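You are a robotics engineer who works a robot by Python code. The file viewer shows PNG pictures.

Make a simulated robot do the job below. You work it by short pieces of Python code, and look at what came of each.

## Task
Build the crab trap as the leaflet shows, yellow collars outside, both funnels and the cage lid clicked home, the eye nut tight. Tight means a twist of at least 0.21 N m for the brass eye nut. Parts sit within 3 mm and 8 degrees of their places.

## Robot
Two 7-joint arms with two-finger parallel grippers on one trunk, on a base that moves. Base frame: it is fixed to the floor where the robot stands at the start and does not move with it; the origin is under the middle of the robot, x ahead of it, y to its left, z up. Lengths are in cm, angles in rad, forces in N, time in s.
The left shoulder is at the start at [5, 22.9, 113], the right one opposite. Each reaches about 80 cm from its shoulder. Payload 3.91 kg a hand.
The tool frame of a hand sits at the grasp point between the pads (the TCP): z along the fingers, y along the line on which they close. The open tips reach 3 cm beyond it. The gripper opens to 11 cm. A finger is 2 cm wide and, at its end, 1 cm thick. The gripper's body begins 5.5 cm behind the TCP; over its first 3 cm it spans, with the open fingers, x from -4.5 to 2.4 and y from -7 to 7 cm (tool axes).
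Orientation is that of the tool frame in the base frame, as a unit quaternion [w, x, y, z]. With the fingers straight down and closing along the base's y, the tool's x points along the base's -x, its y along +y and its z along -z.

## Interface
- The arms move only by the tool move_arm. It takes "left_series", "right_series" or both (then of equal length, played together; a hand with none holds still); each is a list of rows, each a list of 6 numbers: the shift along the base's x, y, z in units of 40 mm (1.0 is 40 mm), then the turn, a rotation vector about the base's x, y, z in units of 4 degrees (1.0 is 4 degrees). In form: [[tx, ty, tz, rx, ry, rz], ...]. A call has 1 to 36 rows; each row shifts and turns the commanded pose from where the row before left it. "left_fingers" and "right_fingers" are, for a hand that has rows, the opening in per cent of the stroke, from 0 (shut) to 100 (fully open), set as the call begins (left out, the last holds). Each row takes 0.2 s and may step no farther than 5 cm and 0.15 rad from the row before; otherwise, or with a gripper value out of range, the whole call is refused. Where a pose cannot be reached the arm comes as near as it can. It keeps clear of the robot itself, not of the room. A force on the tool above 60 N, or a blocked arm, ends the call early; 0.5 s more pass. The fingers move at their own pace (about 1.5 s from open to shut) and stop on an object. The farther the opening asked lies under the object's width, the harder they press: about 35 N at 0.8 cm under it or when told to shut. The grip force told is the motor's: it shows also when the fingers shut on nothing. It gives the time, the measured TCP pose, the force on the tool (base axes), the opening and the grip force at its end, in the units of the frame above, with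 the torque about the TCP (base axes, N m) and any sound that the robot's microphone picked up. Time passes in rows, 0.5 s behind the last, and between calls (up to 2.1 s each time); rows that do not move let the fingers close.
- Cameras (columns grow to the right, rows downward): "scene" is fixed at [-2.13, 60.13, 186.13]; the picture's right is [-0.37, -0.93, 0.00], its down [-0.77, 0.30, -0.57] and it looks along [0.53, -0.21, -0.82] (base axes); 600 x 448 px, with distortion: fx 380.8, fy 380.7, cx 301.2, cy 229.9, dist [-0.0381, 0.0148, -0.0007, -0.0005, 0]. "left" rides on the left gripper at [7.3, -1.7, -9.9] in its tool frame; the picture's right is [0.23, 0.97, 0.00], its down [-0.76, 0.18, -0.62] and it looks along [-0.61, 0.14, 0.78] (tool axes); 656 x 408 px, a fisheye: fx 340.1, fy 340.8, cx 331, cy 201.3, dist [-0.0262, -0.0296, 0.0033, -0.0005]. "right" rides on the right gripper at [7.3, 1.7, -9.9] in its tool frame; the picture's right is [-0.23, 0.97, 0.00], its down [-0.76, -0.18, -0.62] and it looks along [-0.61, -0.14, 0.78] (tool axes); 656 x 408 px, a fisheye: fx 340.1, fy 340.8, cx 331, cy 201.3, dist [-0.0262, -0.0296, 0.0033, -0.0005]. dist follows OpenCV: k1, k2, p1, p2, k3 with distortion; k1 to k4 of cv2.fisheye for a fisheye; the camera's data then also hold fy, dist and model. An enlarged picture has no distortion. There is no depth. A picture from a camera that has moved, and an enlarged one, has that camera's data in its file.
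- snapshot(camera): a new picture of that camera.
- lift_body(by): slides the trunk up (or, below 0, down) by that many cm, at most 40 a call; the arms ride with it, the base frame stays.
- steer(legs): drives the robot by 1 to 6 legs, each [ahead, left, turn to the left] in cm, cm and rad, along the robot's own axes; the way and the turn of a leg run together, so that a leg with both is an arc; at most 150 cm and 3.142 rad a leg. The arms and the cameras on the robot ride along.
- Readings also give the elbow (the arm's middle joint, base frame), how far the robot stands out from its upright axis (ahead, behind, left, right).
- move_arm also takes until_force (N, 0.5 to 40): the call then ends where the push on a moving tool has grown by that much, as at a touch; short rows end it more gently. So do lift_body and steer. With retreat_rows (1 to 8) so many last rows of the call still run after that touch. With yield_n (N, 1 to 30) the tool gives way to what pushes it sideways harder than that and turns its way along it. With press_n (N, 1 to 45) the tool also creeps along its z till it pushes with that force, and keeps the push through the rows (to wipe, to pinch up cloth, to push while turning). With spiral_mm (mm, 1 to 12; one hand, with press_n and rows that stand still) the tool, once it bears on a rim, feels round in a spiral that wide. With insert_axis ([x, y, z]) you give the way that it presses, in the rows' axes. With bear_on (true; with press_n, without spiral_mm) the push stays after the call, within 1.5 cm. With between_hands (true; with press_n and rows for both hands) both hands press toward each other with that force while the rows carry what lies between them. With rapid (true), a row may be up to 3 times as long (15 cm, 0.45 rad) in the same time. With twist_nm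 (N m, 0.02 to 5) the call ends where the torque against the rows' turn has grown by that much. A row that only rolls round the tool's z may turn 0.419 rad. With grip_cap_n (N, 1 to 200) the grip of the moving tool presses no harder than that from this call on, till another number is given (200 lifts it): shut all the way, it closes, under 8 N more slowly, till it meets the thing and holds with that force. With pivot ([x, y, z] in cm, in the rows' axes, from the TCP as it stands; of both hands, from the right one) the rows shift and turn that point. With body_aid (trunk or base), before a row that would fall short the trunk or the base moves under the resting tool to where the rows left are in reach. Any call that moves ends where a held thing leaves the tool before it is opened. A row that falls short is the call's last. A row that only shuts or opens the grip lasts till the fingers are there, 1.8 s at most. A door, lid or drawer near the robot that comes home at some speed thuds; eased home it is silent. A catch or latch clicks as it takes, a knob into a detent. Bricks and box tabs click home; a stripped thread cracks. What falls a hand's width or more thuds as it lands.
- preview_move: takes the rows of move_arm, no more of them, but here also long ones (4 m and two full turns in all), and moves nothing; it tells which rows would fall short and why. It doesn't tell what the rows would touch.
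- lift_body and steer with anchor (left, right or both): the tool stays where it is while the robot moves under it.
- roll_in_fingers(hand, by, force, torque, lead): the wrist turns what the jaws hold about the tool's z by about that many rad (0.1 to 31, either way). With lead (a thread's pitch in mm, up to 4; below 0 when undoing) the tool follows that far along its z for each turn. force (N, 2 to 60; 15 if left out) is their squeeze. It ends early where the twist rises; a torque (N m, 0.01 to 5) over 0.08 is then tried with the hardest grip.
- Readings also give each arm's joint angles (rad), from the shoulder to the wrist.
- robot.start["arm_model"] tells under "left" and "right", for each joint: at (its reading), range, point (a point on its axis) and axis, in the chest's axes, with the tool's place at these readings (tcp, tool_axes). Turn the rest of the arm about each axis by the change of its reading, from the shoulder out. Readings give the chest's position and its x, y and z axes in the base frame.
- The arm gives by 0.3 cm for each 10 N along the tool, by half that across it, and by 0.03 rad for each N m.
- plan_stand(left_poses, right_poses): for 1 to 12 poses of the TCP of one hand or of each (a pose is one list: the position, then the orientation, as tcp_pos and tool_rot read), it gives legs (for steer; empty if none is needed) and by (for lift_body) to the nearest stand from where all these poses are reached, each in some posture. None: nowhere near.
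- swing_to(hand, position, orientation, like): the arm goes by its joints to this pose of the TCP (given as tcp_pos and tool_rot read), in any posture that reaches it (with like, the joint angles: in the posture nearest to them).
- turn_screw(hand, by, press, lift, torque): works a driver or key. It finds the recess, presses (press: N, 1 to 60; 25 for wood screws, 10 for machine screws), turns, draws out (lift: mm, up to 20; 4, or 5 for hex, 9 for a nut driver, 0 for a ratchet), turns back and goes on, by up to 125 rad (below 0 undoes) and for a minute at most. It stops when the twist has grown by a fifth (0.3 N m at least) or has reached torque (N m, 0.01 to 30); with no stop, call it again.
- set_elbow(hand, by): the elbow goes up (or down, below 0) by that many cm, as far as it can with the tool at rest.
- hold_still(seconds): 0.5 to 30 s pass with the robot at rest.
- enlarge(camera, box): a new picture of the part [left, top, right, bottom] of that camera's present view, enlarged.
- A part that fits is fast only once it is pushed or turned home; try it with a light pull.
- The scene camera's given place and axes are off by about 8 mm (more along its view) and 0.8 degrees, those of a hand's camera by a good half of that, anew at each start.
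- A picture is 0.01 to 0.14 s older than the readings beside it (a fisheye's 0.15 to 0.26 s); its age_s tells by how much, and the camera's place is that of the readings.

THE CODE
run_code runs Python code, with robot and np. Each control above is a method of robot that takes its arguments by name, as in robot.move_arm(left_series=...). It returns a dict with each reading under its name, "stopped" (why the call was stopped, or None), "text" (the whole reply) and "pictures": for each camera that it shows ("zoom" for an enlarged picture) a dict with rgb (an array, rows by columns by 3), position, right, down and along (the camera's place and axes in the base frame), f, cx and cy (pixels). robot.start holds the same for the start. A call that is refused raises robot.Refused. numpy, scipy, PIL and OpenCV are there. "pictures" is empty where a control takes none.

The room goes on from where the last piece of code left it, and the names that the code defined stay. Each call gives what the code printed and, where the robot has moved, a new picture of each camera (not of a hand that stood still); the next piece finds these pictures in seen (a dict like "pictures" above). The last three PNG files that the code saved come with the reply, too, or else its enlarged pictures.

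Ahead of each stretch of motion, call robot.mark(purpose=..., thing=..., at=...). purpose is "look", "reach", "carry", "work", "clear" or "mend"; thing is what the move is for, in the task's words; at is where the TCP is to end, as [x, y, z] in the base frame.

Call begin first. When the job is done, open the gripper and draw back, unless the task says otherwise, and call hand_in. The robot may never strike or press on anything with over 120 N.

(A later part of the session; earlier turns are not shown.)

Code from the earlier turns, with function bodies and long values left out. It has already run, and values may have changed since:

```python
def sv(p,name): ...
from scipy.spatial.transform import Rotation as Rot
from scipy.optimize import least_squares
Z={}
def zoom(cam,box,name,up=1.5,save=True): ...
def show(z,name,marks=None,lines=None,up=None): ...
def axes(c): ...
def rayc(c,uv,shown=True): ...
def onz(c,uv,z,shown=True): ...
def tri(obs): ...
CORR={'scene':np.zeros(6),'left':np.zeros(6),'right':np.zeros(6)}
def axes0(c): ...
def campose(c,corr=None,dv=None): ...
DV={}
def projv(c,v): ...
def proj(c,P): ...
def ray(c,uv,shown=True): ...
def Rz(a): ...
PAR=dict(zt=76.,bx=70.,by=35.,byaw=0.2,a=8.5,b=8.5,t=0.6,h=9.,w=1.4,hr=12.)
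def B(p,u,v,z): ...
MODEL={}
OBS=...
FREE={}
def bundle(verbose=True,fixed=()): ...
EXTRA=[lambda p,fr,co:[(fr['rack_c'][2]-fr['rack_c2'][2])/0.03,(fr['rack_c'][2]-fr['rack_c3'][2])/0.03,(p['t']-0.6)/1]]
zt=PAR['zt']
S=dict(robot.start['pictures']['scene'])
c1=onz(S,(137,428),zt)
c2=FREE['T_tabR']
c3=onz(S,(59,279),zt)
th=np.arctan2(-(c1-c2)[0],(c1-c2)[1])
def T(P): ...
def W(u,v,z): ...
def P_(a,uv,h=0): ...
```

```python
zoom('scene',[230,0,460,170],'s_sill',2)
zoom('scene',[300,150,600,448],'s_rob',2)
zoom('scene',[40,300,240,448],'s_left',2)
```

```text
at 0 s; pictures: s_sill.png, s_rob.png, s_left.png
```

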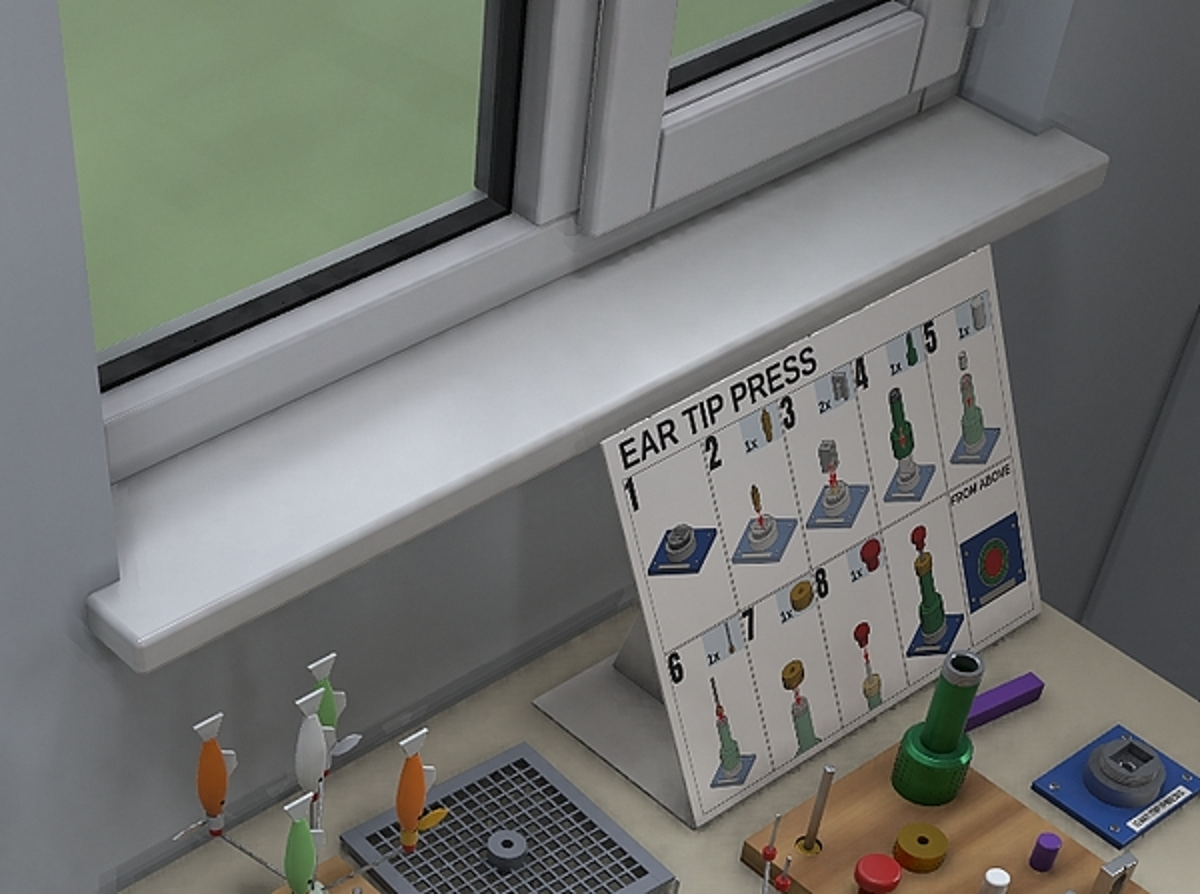

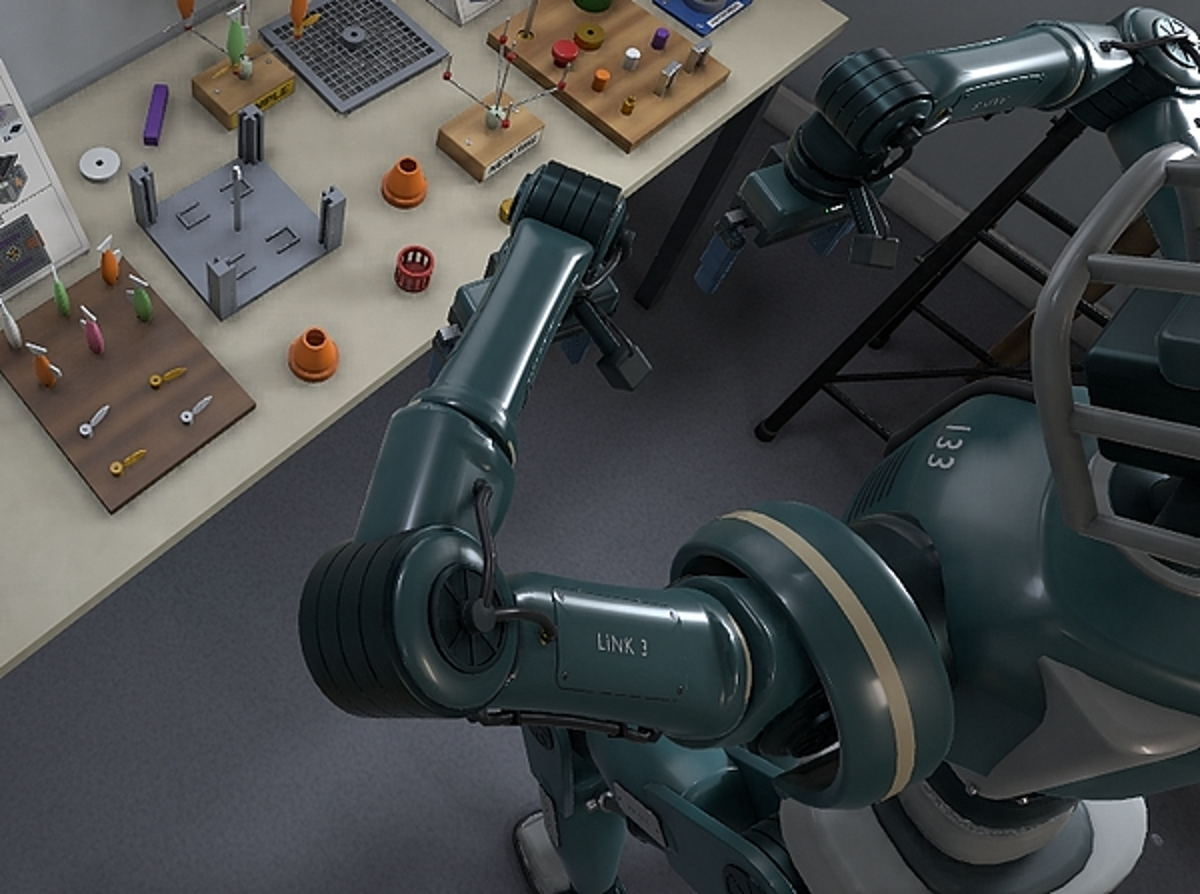

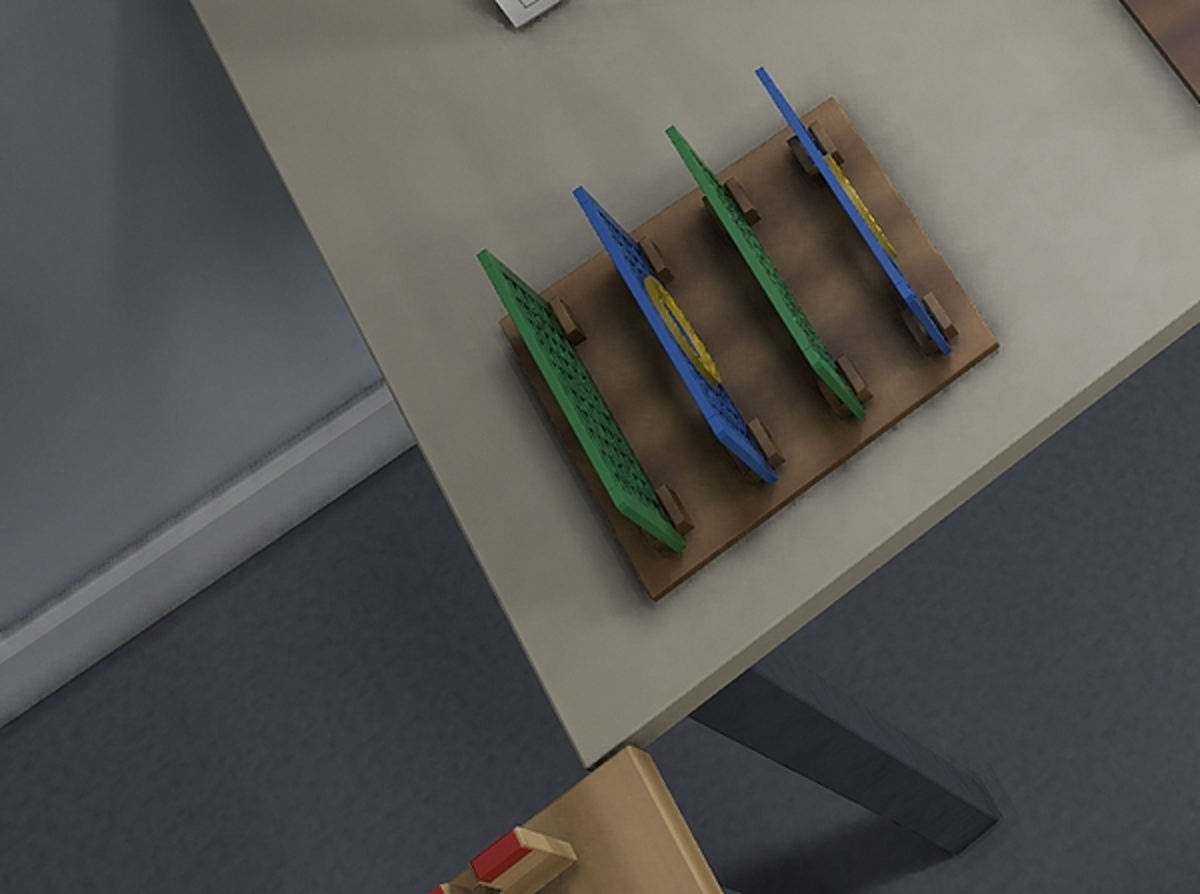

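```python
def onplaneT(c,uv,ax,val):
    o,d=ray(c,uv); o=T(o); d=T(d); return o+d*(val-o[ax])/d[ax]
print('ladder foot',T(onz(Z['s_rob'],(765,435),0)),T(onz(Z['s_rob'],(877,345),0)))
R0=dict(robot.start['pictures']['right']); R0.update(cam='right',up=1,view='right0'); Z['r00']=R0
L0=dict(robot.start['pictures']['left']); L0.update(cam='left',up=1,view='left0'); Z['l00']=L0
print('ladder feet (right cam)',[T(onz(R0,p,0)) for p in [(196,77),(151,21),(101,73)]])
print('table leg', T(onz(Z['s_rob'],(645,305),0)))
print('wall base', T(onz(Z['s_left'],(200,590),0)))
for wall in [112,113]:
    a=onplaneT(Z['s_sill'],(90,595),0,wall); print('sill at wall',a, 'front',T(onz(Z['s_sill'],(138,645),a[2])),T(onz(Z['s_sill'],(1108,160),a[2])))
print('ear leaflet top',onplaneT(Z['s_sill'],(602,441),1,-35.6),onplaneT(Z['s_sill'],(988,246),1,-78))
print('crab leaflet top',onplaneT(Z['s0'],(201,153),1,25.2),onplaneT(Z['s0'],(65,223),1,67.2))
hub=T(onz(Z['s_lid'],(341,628),zt+3)); print('hub',hub)
print('white fish top',onplaneT(Z['s_lid'],(333,177),1,hub[1]),onplaneT(Z['s_lid'],(333,177),0,hub[0]))
for h in [10,11,12,13]:
    q=[T(onz(Z['s_lid'],p,zt+h)) for p in [(141,456),(533,488),(314,616),(366,333)]]
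    print(h,np.mean(q,0),[x[:2] for x in q])
hub2=T(onz(Z['s_right'],(157,745),zt+3)); print('hub2',hub2)
for h in [10,11,12,13]:
    q=[T(onz(Z['s_right'],p,zt+h)) for p in [(28,608),(182,509),(342,633),(188,740)]]
    print(h,np.mean(q,0),[x[:2] for x in q])
print('tube top',onplaneT(Z['s_right'],(485,212),1,-51.66),onplaneT(Z['s_right'],(485,212),0,78.8))
print('fish',[P_('s_all',p,0.8) for p in [(210,642),(273,712),(183,773),(122,704),(90,835),(30,762)]])
f=P_('s_all',(210,642),0.8); print(onplaneT(Z['s_all'],(198,568),0,f[0]))
print('wood', T(tri([(Z['s_left'],(633,747)),(Z['l0rack'],(1095,242))])[0]))
```

```text
ladder foot [ 27.571 -69.479   0.   ] [  25.341 -102.101    0.   ]
ladder feet (right cam) [array([ 28.088, -69.187,   0.   ]), array([ -1.576, -69.034,   0.   ]), array([  -3.36 , -102.379,    0.   ])]
table leg [ 59.534 -74.249   0.   ]
wall base [110.647 112.929   0.   ]
sill at wall [112.      2.676 102.764] front [105.948   3.146 102.764] [106.121 -96.524 102.764]
sill at wall [113.      2.086 101.877] front [106.883   2.562 101.877] [107.058 -98.178 101.877]
ear leaflet top [103.41  -35.6   102.884] [103.51  -78.    102.773]
crab leaflet top [104.115  25.2   103.225] [102.579  67.2   104.481]
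hub [97.496 -4.399 79.521]
white fish top [ 97.681  -4.399 100.154] [ 97.496  -4.254 100.355]
10 [98.169 -4.895 86.521] [array([103.067,   0.04 ]), array([93.302, -9.668]), array([93.296,  0.069]), array([103.011, -10.02 ])]
11 [97.366 -4.262 87.521] [array([102.214,   0.622]), array([92.548, -8.987]), array([92.543,  0.651]), array([102.159,  -9.336])]
12 [96.563 -3.63  88.521] [array([101.362,   1.205]), array([91.795, -8.307]), array([91.789,  1.234]), array([101.307,  -8.652])]
13 [95.76  -2.998 89.521] [array([100.509,   1.787]), array([91.041, -7.626]), array([91.035,  1.816]), array([100.455,  -7.967])]
hub2 [ 71.222 -23.696  79.521]
10 [ 72.046 -24.538  86.521] [array([ 76.951, -19.646]), array([ 76.946, -29.491]), array([ 67.173, -29.448]), array([ 67.115, -19.567])]
11 [ 71.508 -23.707  87.521] [array([ 76.363, -18.865]), array([ 76.358, -28.61 ]), array([ 66.684, -28.568]), array([ 66.627, -18.787])]
12 [ 70.969 -22.876  88.521] [array([ 75.774, -18.083]), array([ 75.769, -27.729]), array([ 66.194, -27.687]), array([ 66.138, -18.006])]
13 [ 70.43  -22.045  89.521] [array([ 75.186, -17.302]), array([ 75.181, -26.848]), array([ 65.705, -26.806]), array([ 65.649, -17.225])]
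tube top [ 79.292 -51.66   90.569] [ 78.8   -50.771  91.341]
fish [array([83.422, 26.399, 77.321]), array([77.01 , 26.325, 77.321]), array([76.941, 32.792, 77.321]), array([83.09 , 32.951, 77.321]), array([76.928, 39.177, 77.321]), array([83.145, 39.278, 77.321])]
[83.422 26.265 85.037]
wood [54.736 78.045 76.214]
at 0 s; pictures: none, as the robot has not moved
```

```python
def onplane(c,uv,ax,val):
    o,d=ray(c,uv); return o+d*(val-o[ax])/d[ax]
for p in [(850,510),(885,450),(940,405),(990,383)]:
    print(p,[onplane(Z['s_rob'],p,1,y) for y in (10,0,-10)])
print('knee',[onplane(Z['s_rob'],(525,735),1,y) for y in (10,15)],'toe',onz(Z['s_rob'],(515,830),3),'pelvis',[onplane(Z['s_rob'],(782,820),1,y) for y in (0,8,15)])
def Bi(P): return Rz(-PAR['byaw'])@(np.asarray(P)-np.array([PAR['bx'],PAR['by'],PAR['zt']]))
def onB(c,uv,ax,val):
    o,d=ray(c,uv); o=Bi(o); d=Rz(-PAR['byaw'])@d; return o+d*(val-o[ax])/d[ax]
sb=Z['s_base']
print('plate top',onB(sb,(531,836),0,-PAR['a']),onB(sb,(976,555),0,-PAR['a']))
zoom('scene',[278,205,328,245],'s_z1',2)
zoom('scene',[248,195,298,235],'s_z2',2)
zoom('scene',[262,222,312,262],'s_z3',2)
```

```text
(850, 510) [array([ 12.316,  10.   , 109.089]), array([14.962,  0.   , 94.007]), array([ 17.607, -10.   ,  78.926])]
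(885, 450) [array([ 13.717,  10.   , 116.48 ]), array([ 16.639,   0.   , 102.859]), array([ 19.562, -10.   ,  89.239])]
(940, 405) [array([ 13.507,  10.   , 123.558]), array([ 16.387,   0.   , 111.336]), array([ 19.268, -10.   ,  99.115])]
(990, 383) [array([ 12.582,  10.   , 128.116]), array([ 15.28 ,   0.   , 116.796]), array([ 17.978, -10.   , 105.476])]
knee [array([18.06, 10.  ,  5.03]), array([16.17 , 15.   , 22.855])] toe [ 7.259 16.906  3.   ] pelvis [array([-4.25 ,  0.   , 49.463]), array([-3.83,  8.  , 67.41]), array([-3.462, 15.   , 83.112])]
plate top [-8.774  8.742  1.003] [-8.774 -8.722  0.932]
at 0 s; pictures: s_z1.png, s_z2.png, s_z3.png
```

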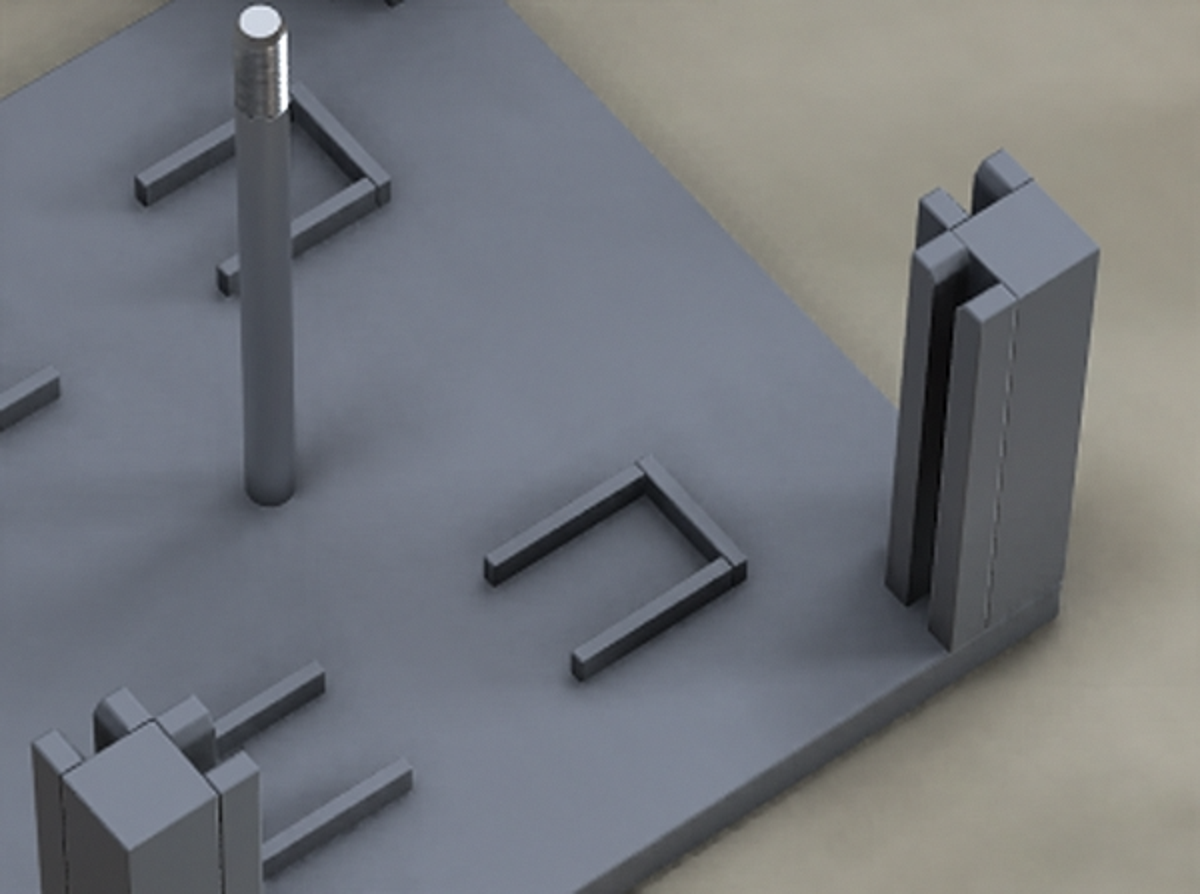

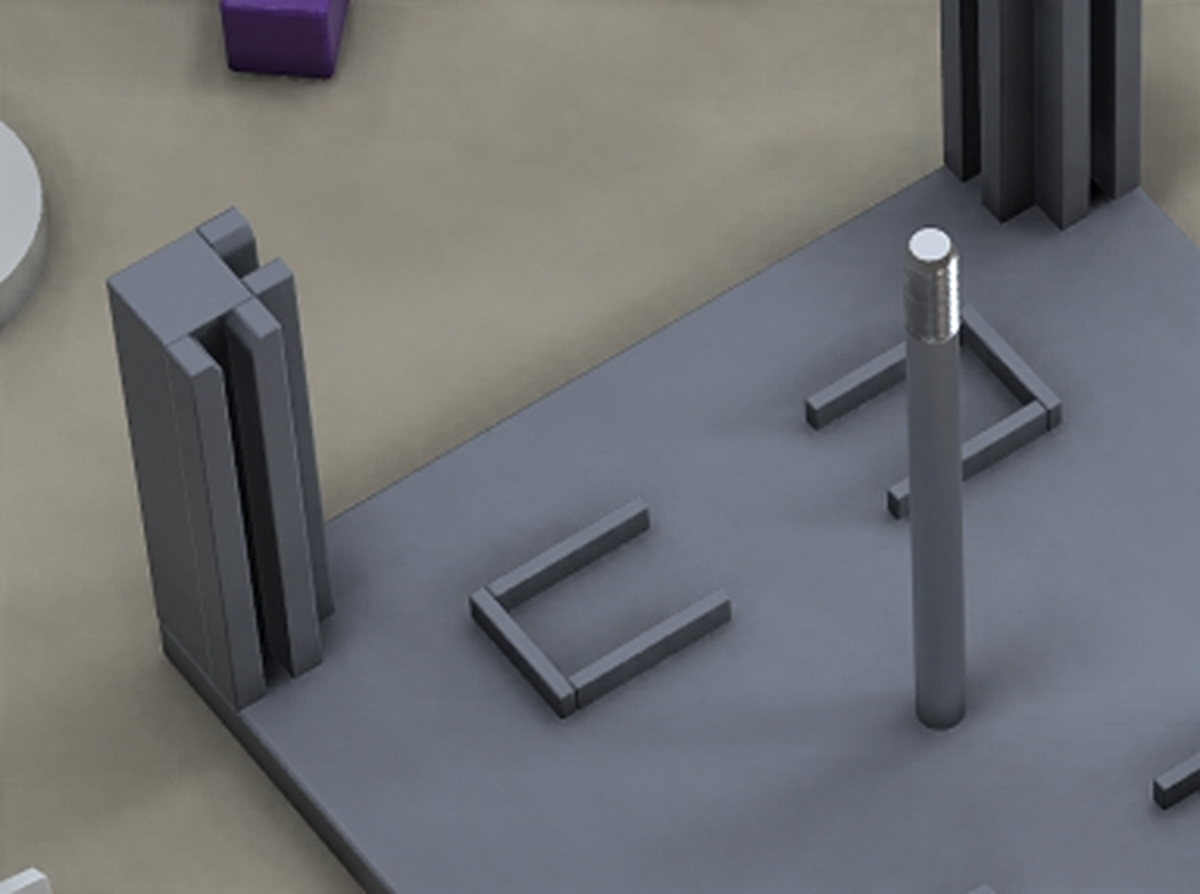

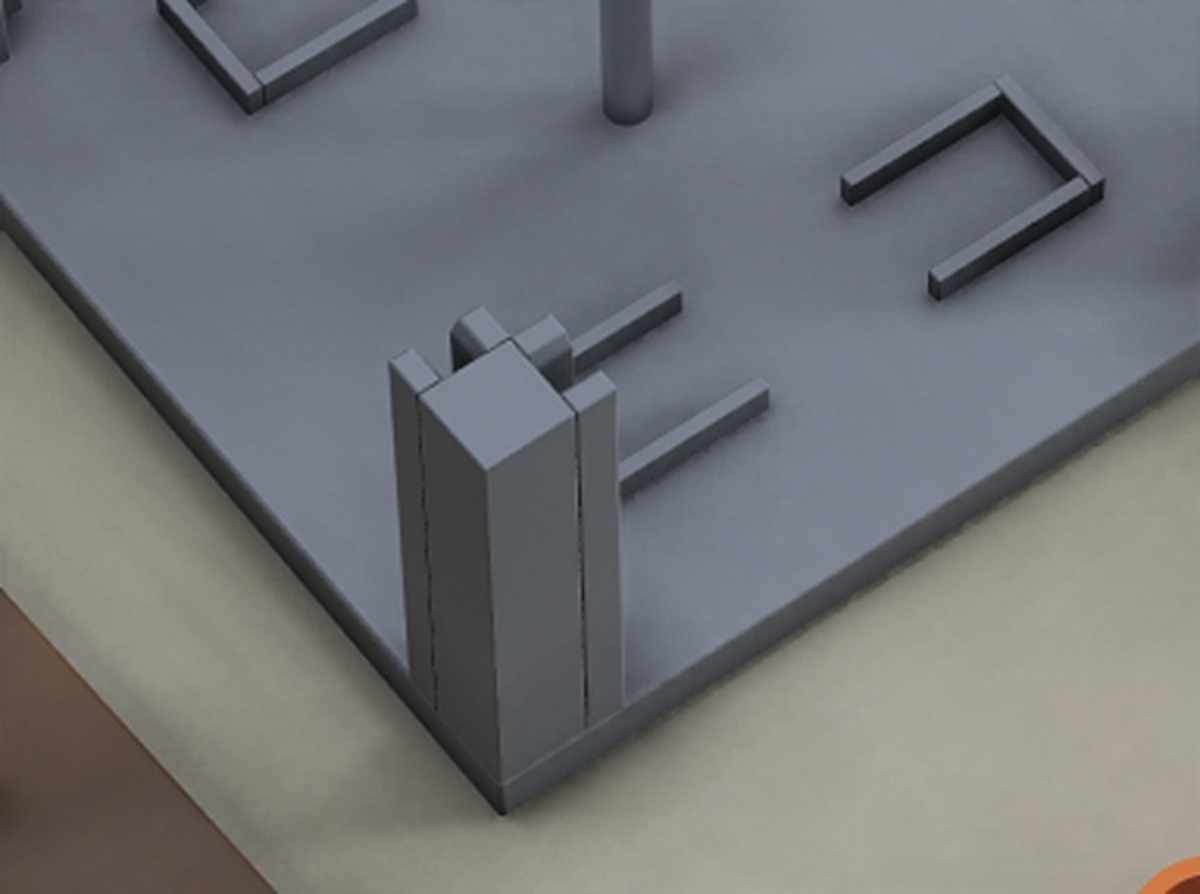

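```python
MODEL['plate_nl']=lambda p:B(p,-p['a'],p['b'],p['t'])
MODEL['plate_nr']=lambda p:B(p,-p['a'],-p['b'],p['t'])
MODEL['plate_fl']=lambda p:B(p,p['a'],p['b'],p['t'])
for nm,su,s in [('nl',-1,1),('nr',-1,-1),('fl',1,1),('fr',1,-1)]:
    MODEL['postu_'+nm]=lambda p,su=su,s=s:B(p,su*(p['a']-p['w']),s*p['b'],p['h'])
    MODEL['postv_'+nm]=lambda p,su=su,s=s:B(p,su*p['a'],s*(p['b']-p['w']),p['h'])
def add(k,a,uv): 
    OBS.setdefault(k,[]); OBS[k]=[o for o in OBS[k] if o[0]!=a]+[(a,uv)]
for k,uv in [('post_nl',(487,470)),('posti_nl',(511,340)),('postu_nl',(420,396)),('postv_nl',(577,413)),('base_nl',(504,814)),('plate_nl',(502,784))]: add(k,'s_z3',uv)
for k,uv in [('post_nr',(1099,250)),('posti_nr',(951,230)),('postu_nr',(1032,180)),('postv_nr',(1018,299)),('base_nr',(1057,616)),('rod',(259,21))]: add(k,'s_z1',uv)
for k,uv in [('post_fl',(107,282)),('posti_fl',(255,294)),('postu_fl',(166,346)),('postv_fl',(197,231)),('base_fl',(163,653)),('plate_fl',(159,623))]: add(k,'s_z2',uv)
bundle()
t=PAR['t']; h=PAR['h']; z1,z2,z3=Z['s_z1'],Z['s_z2'],Z['s_z3']
print('fence bottoms',[onB(z1,p,2,t) for p in [(493,587),(581,683),(746,580),(146,207)]],[onB(z2,p,2,t) for p in [(563,718),(471,617),(731,618),(650,524)]])
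q=onB(z1,(581,683),2,t); print('fence top',onB(z1,(581,663),0,q[0]))
hf=onB(z1,(581,663),0,q[0])[2]
print('fence tops',[onB(z1,p,2,hf) for p in [(484,560),(493,568),(570,656),(581,663),(648,455),(747,562),(644,470),(722,559)]])
print('lips bottom',[onB(z1,p,2,t) for p in [(885,584),(908,605),(928,629),(951,652)]],[onB(z2,p,2,t) for p in [(240,711),(266,697),(296,677),(321,662)]])
print('rod dia',np.linalg.norm(onB(z1,(245,490),2,t)-onB(z1,(295,490),2,t)), np.linalg.norm(onB(z1,(234,40),2,12)-onB(z1,(288,40),2,12)),'flat',np.linalg.norm(onB(z1,(239,21),2,12.4)-onB(z1,(280,21),2,12.4)))
print('thread bottom',onB(z1,(263,108),0,0))
zoom('scene',[248,170,278,205],'s_bar1',2)
zoom('scene',[300,252,330,284],'s_fA',2)
zoom('scene',[410,122,440,146],'s_bar2',2)
```

```text
cost 28.9 {'zt': (76.547, 0.648), 'bx': (72.276, 0.654), 'by': (36.014, 0.429), 'byaw': (0.296, 0.005), 'a': (8.782, 0.111), 'b': (8.772, 0.11), 't': (0.814, 0.058), 'h': (9.415, 0.124), 'w': (1.545, 0.023), 'hr': (12.477, 0.166)}
scene [ 0.012  0.001 -0.026 -0.713 -0.352  1.154] [0.002 0.003 0.004 0.504 0.383 0.971]
left [ 0.    -0.003 -0.002  0.237  0.112 -0.043] [0.004 0.004 0.004 0.304 0.281 0.269]
right [ 0.     0.002 -0.    -0.343 -0.08  -0.05 ] [0.004 0.005 0.004 0.34  0.288 0.278]
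[]
fence bottoms [array([-3.55 , -1.667,  0.814]), array([-5.797, -1.663,  0.814]), array([-5.799, -4.892,  0.814]), array([ 5.681, -1.705,  0.814])] [array([3.453, 4.767, 0.814]), array([5.922, 4.808, 0.814]), array([3.459, 1.546, 0.814]), array([5.732, 1.501, 0.814])]
fence top [-5.797 -1.65   1.37 ]
fence tops [array([-3.367, -1.625,  1.37 ]), array([-3.571, -1.645,  1.37 ]), array([-5.592, -1.594,  1.37 ]), array([-5.797, -1.65 ,  1.37 ]), array([-3.305, -4.883,  1.37 ]), array([-5.835, -4.859,  1.37 ]), array([-3.495, -4.657,  1.37 ]), array([-5.558, -4.584,  1.37 ])]
lips bottom [array([-7.152, -6.574,  0.814]), array([-7.676, -6.611,  0.814]), array([-8.214, -6.576,  0.814]), array([-8.763, -6.589,  0.814])] [array([6.579, 8.72 , 0.814]), array([6.56 , 8.246, 0.814]), array([6.6  , 7.657, 0.814]), array([6.607, 7.182, 0.814])]
rod dia 0.7808490442601016 0.7853464652109372 flat 0.5947905281193329
thread bottom [ 0.    -0.004 10.471]
at 0 s; pictures: s_bar1.png, s_fA.png, s_bar2.png
```

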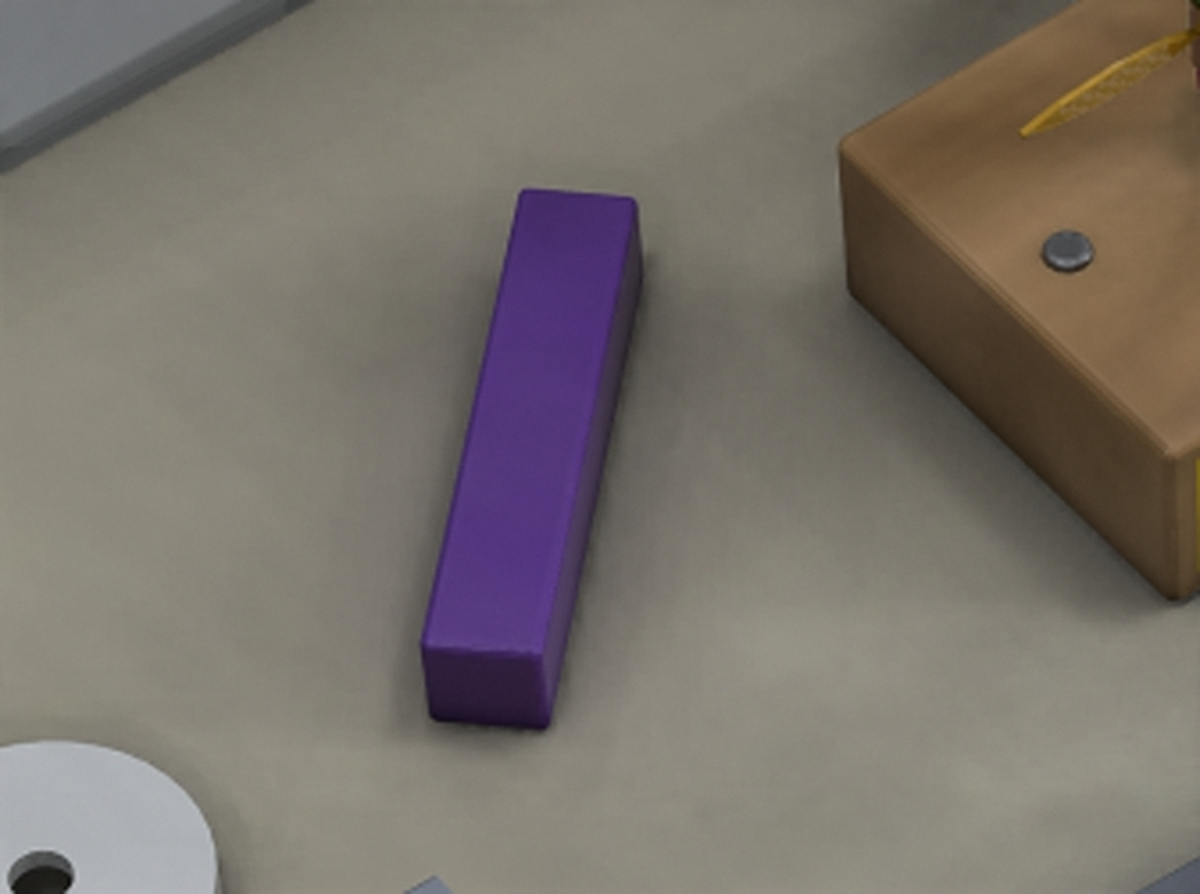

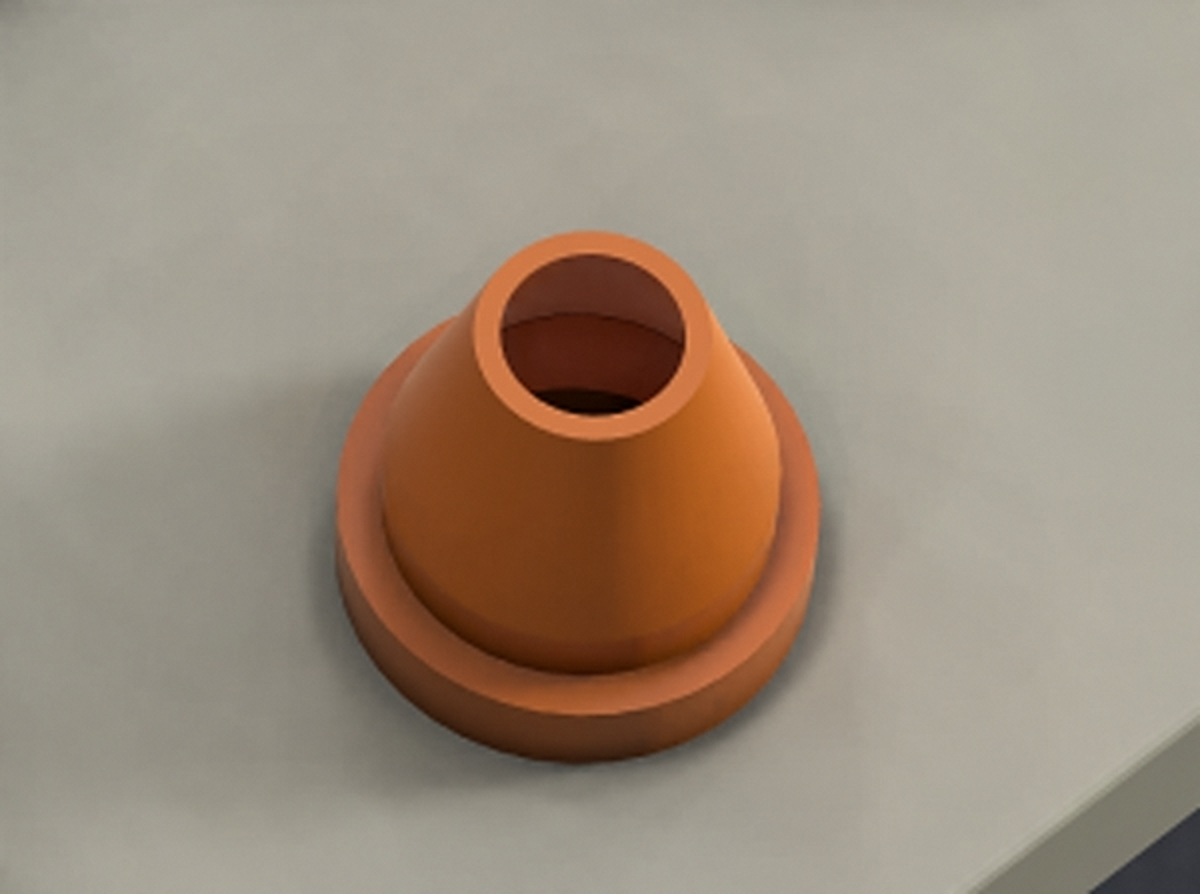

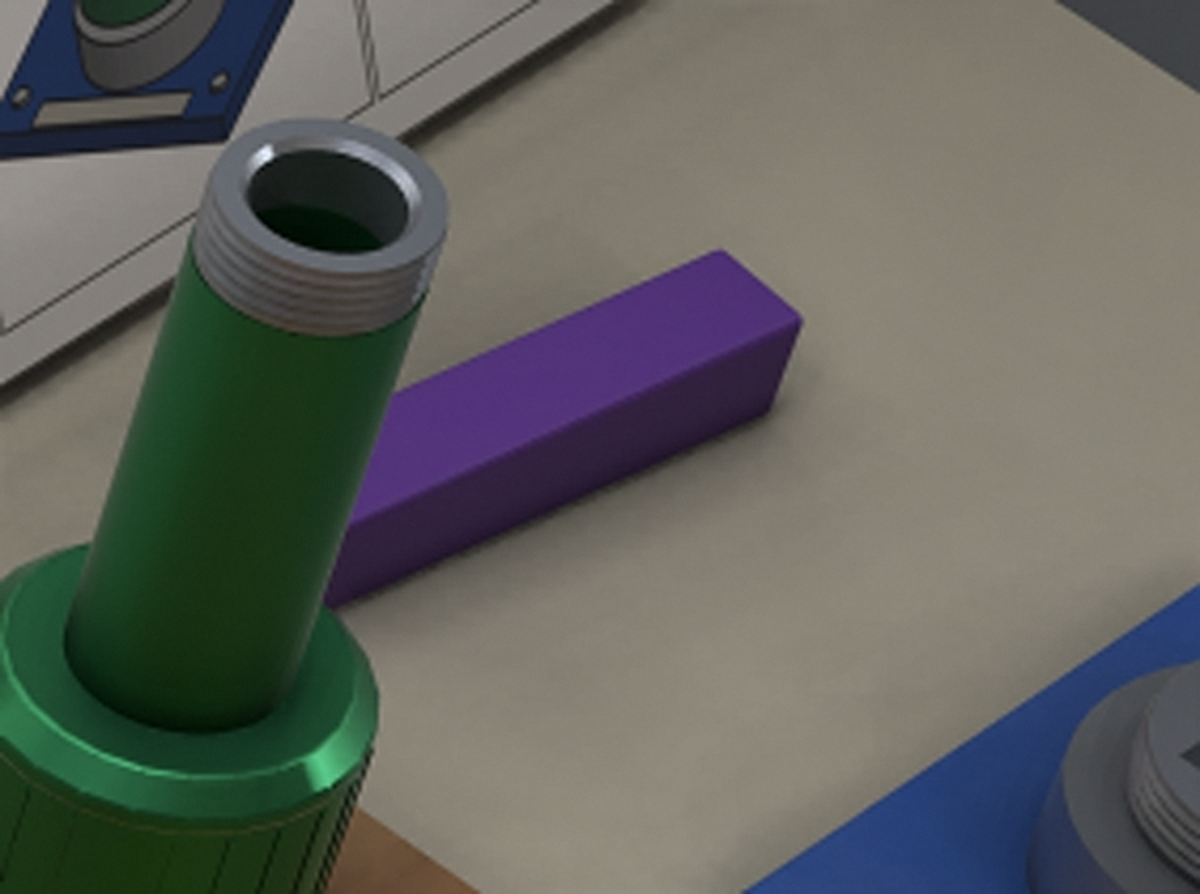

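```python
zt=PAR['zt']
b1=Z['s_bar1']; q=onz(b1,(550,730),zt); q2=onz(b1,(431,720),zt)
hb=onplane(b1,(544,654),0,q[0])[2]-zt; print('bar h',hb,'w',np.linalg.norm(q-q2))
c=[T(onz(b1,p,zt+hb)) for p in [(421,646),(544,654),(637,197),(521,188)]]; print(c,[np.linalg.norm(c[i]-c[(i+1)%4]) for i in range(4)])
bar1c=np.mean(c,0); d=c[2]+c[3]-c[0]-c[1]; bar1a=np.arctan2(d[1],d[0]); print(bar1c,np.degrees(bar1a))
b2=Z['s_bar2']; c=[T(onz(b2,p,zt+hb)) for p in [(722,248),(804,319),(355,524),(395,395)]]; print(c, T(onz(b2,(770,413),zt)))
def circ_px(c,P,r,n=None,N=60):
    n=np.array([0,0,1.]) if n is None else np.asarray(n,float)/np.linalg.norm(n)
    a=np.cross(n,[1,0,0]) if abs(n[0])<0.9 else np.cross(n,[0,1,0]); a/=np.linalg.norm(a); b=np.cross(n,a)
    return [np.asarray(P)+r*(np.cos(t)*a+np.sin(t)*b) for t in np.linspace(0,2*np.pi,N)]
def fitcirc(c,pts,z):
    P=np.array([onz(c,p,z) for p in pts])[:,:2]
    A=np.c_[2*P,np.ones(len(P))]; s=np.linalg.lstsq(A,(P**2).sum(1),rcond=None)[0]
    return np.array([s[0],s[1],z]),np.sqrt(s[2]+s[0]**2+s[1]**2)
fa=Z['s_fA']
bot=[(580,765),(450,730),(700,735),(360,635),(790,655)]
print('funnel bottom',fitcirc(fa,bot,zt))
for hh in [0.8,1.0,1.2,1.4]: print('flange top',hh,fitcirc(fa,[(580,715),(337,510),(821,510),(420,345),(750,357),(430,670),(730,672)],zt+hh))
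for hh in [1.0,1.2]: print('neck',hh,fitcirc(fa,[(580,675),(460,640),(700,642),(400,570),(765,570)],zt+hh))
for hh in [1.6,1.8,2.0]: print('cone start',hh,fitcirc(fa,[(580,642),(460,607),(700,609),(383,490),(780,490)],zt+hh))
for hh in [4.4,4.8,5.2]: print('top',hh,fitcirc(fa,[(593,230),(593,441),(474,335),(713,335)],zt+hh))
zoom('scene',[335,228,362,252],'s_cup',2)
zoom('scene',[230,195,253,215],'s_cap',2)
zoom('scene',[315,150,345,174],'s_boss',2)
```

```text
bar h 1.685441999789262 w 1.7427902280539933
[array([98.189, 11.133, 78.232]), array([96.962,  9.847, 78.232]), array([103.282,   3.531,  78.232]), array([104.508,   4.769,  78.232])] [np.float64(1.7774223438967984), np.float64(8.93434738528348), np.float64(1.7419682332982802), np.float64(8.967454850557344)]
[100.735   7.32   78.232] -45.092769716355924
[array([ 82.742, -69.13 ,  78.232]), array([ 81.046, -68.849,  78.232]), array([ 82.19 , -60.59 ,  78.232]), array([ 83.595, -63.091,  78.232])] [ 81.037 -68.872  76.547]
funnel bottom (array([53.087, 33.859, 76.547]), np.float64(2.7769276595936927))
flange top 0.8 (array([53.289, 33.783, 77.347]), np.float64(2.7989063691876086))
flange top 1.0 (array([53.188, 33.832, 77.547]), np.float64(2.793724635190764))
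flange top 1.2 (array([53.088, 33.882, 77.747]), np.float64(2.7885429011949103))
flange top 1.4 (array([52.987, 33.931, 77.947]), np.float64(2.7833611671973166))
neck 1.0 (array([53.223, 33.819, 77.547]), np.float64(2.3059749833232477))
neck 1.2 (array([53.123, 33.868, 77.747]), np.float64(2.301697915778245))
cone start 1.6 (array([53.336, 33.797, 78.147]), np.float64(2.314369022227767))
cone start 1.8 (array([53.235, 33.846, 78.347]), np.float64(2.3100523663263375))
cone start 2.0 (array([53.133, 33.896, 78.547]), np.float64(2.3057357104260343))
top 4.4 (array([53.428, 33.725, 80.947]), np.float64(1.365521395770497))
top 4.8 (array([53.219, 33.827, 81.347]), np.float64(1.360291001997167))
top 5.2 (array([53.011, 33.929, 81.747]), np.float64(1.355060608223825))
at 0 s; pictures: s_cup.png, s_cap.png, s_boss.png
```

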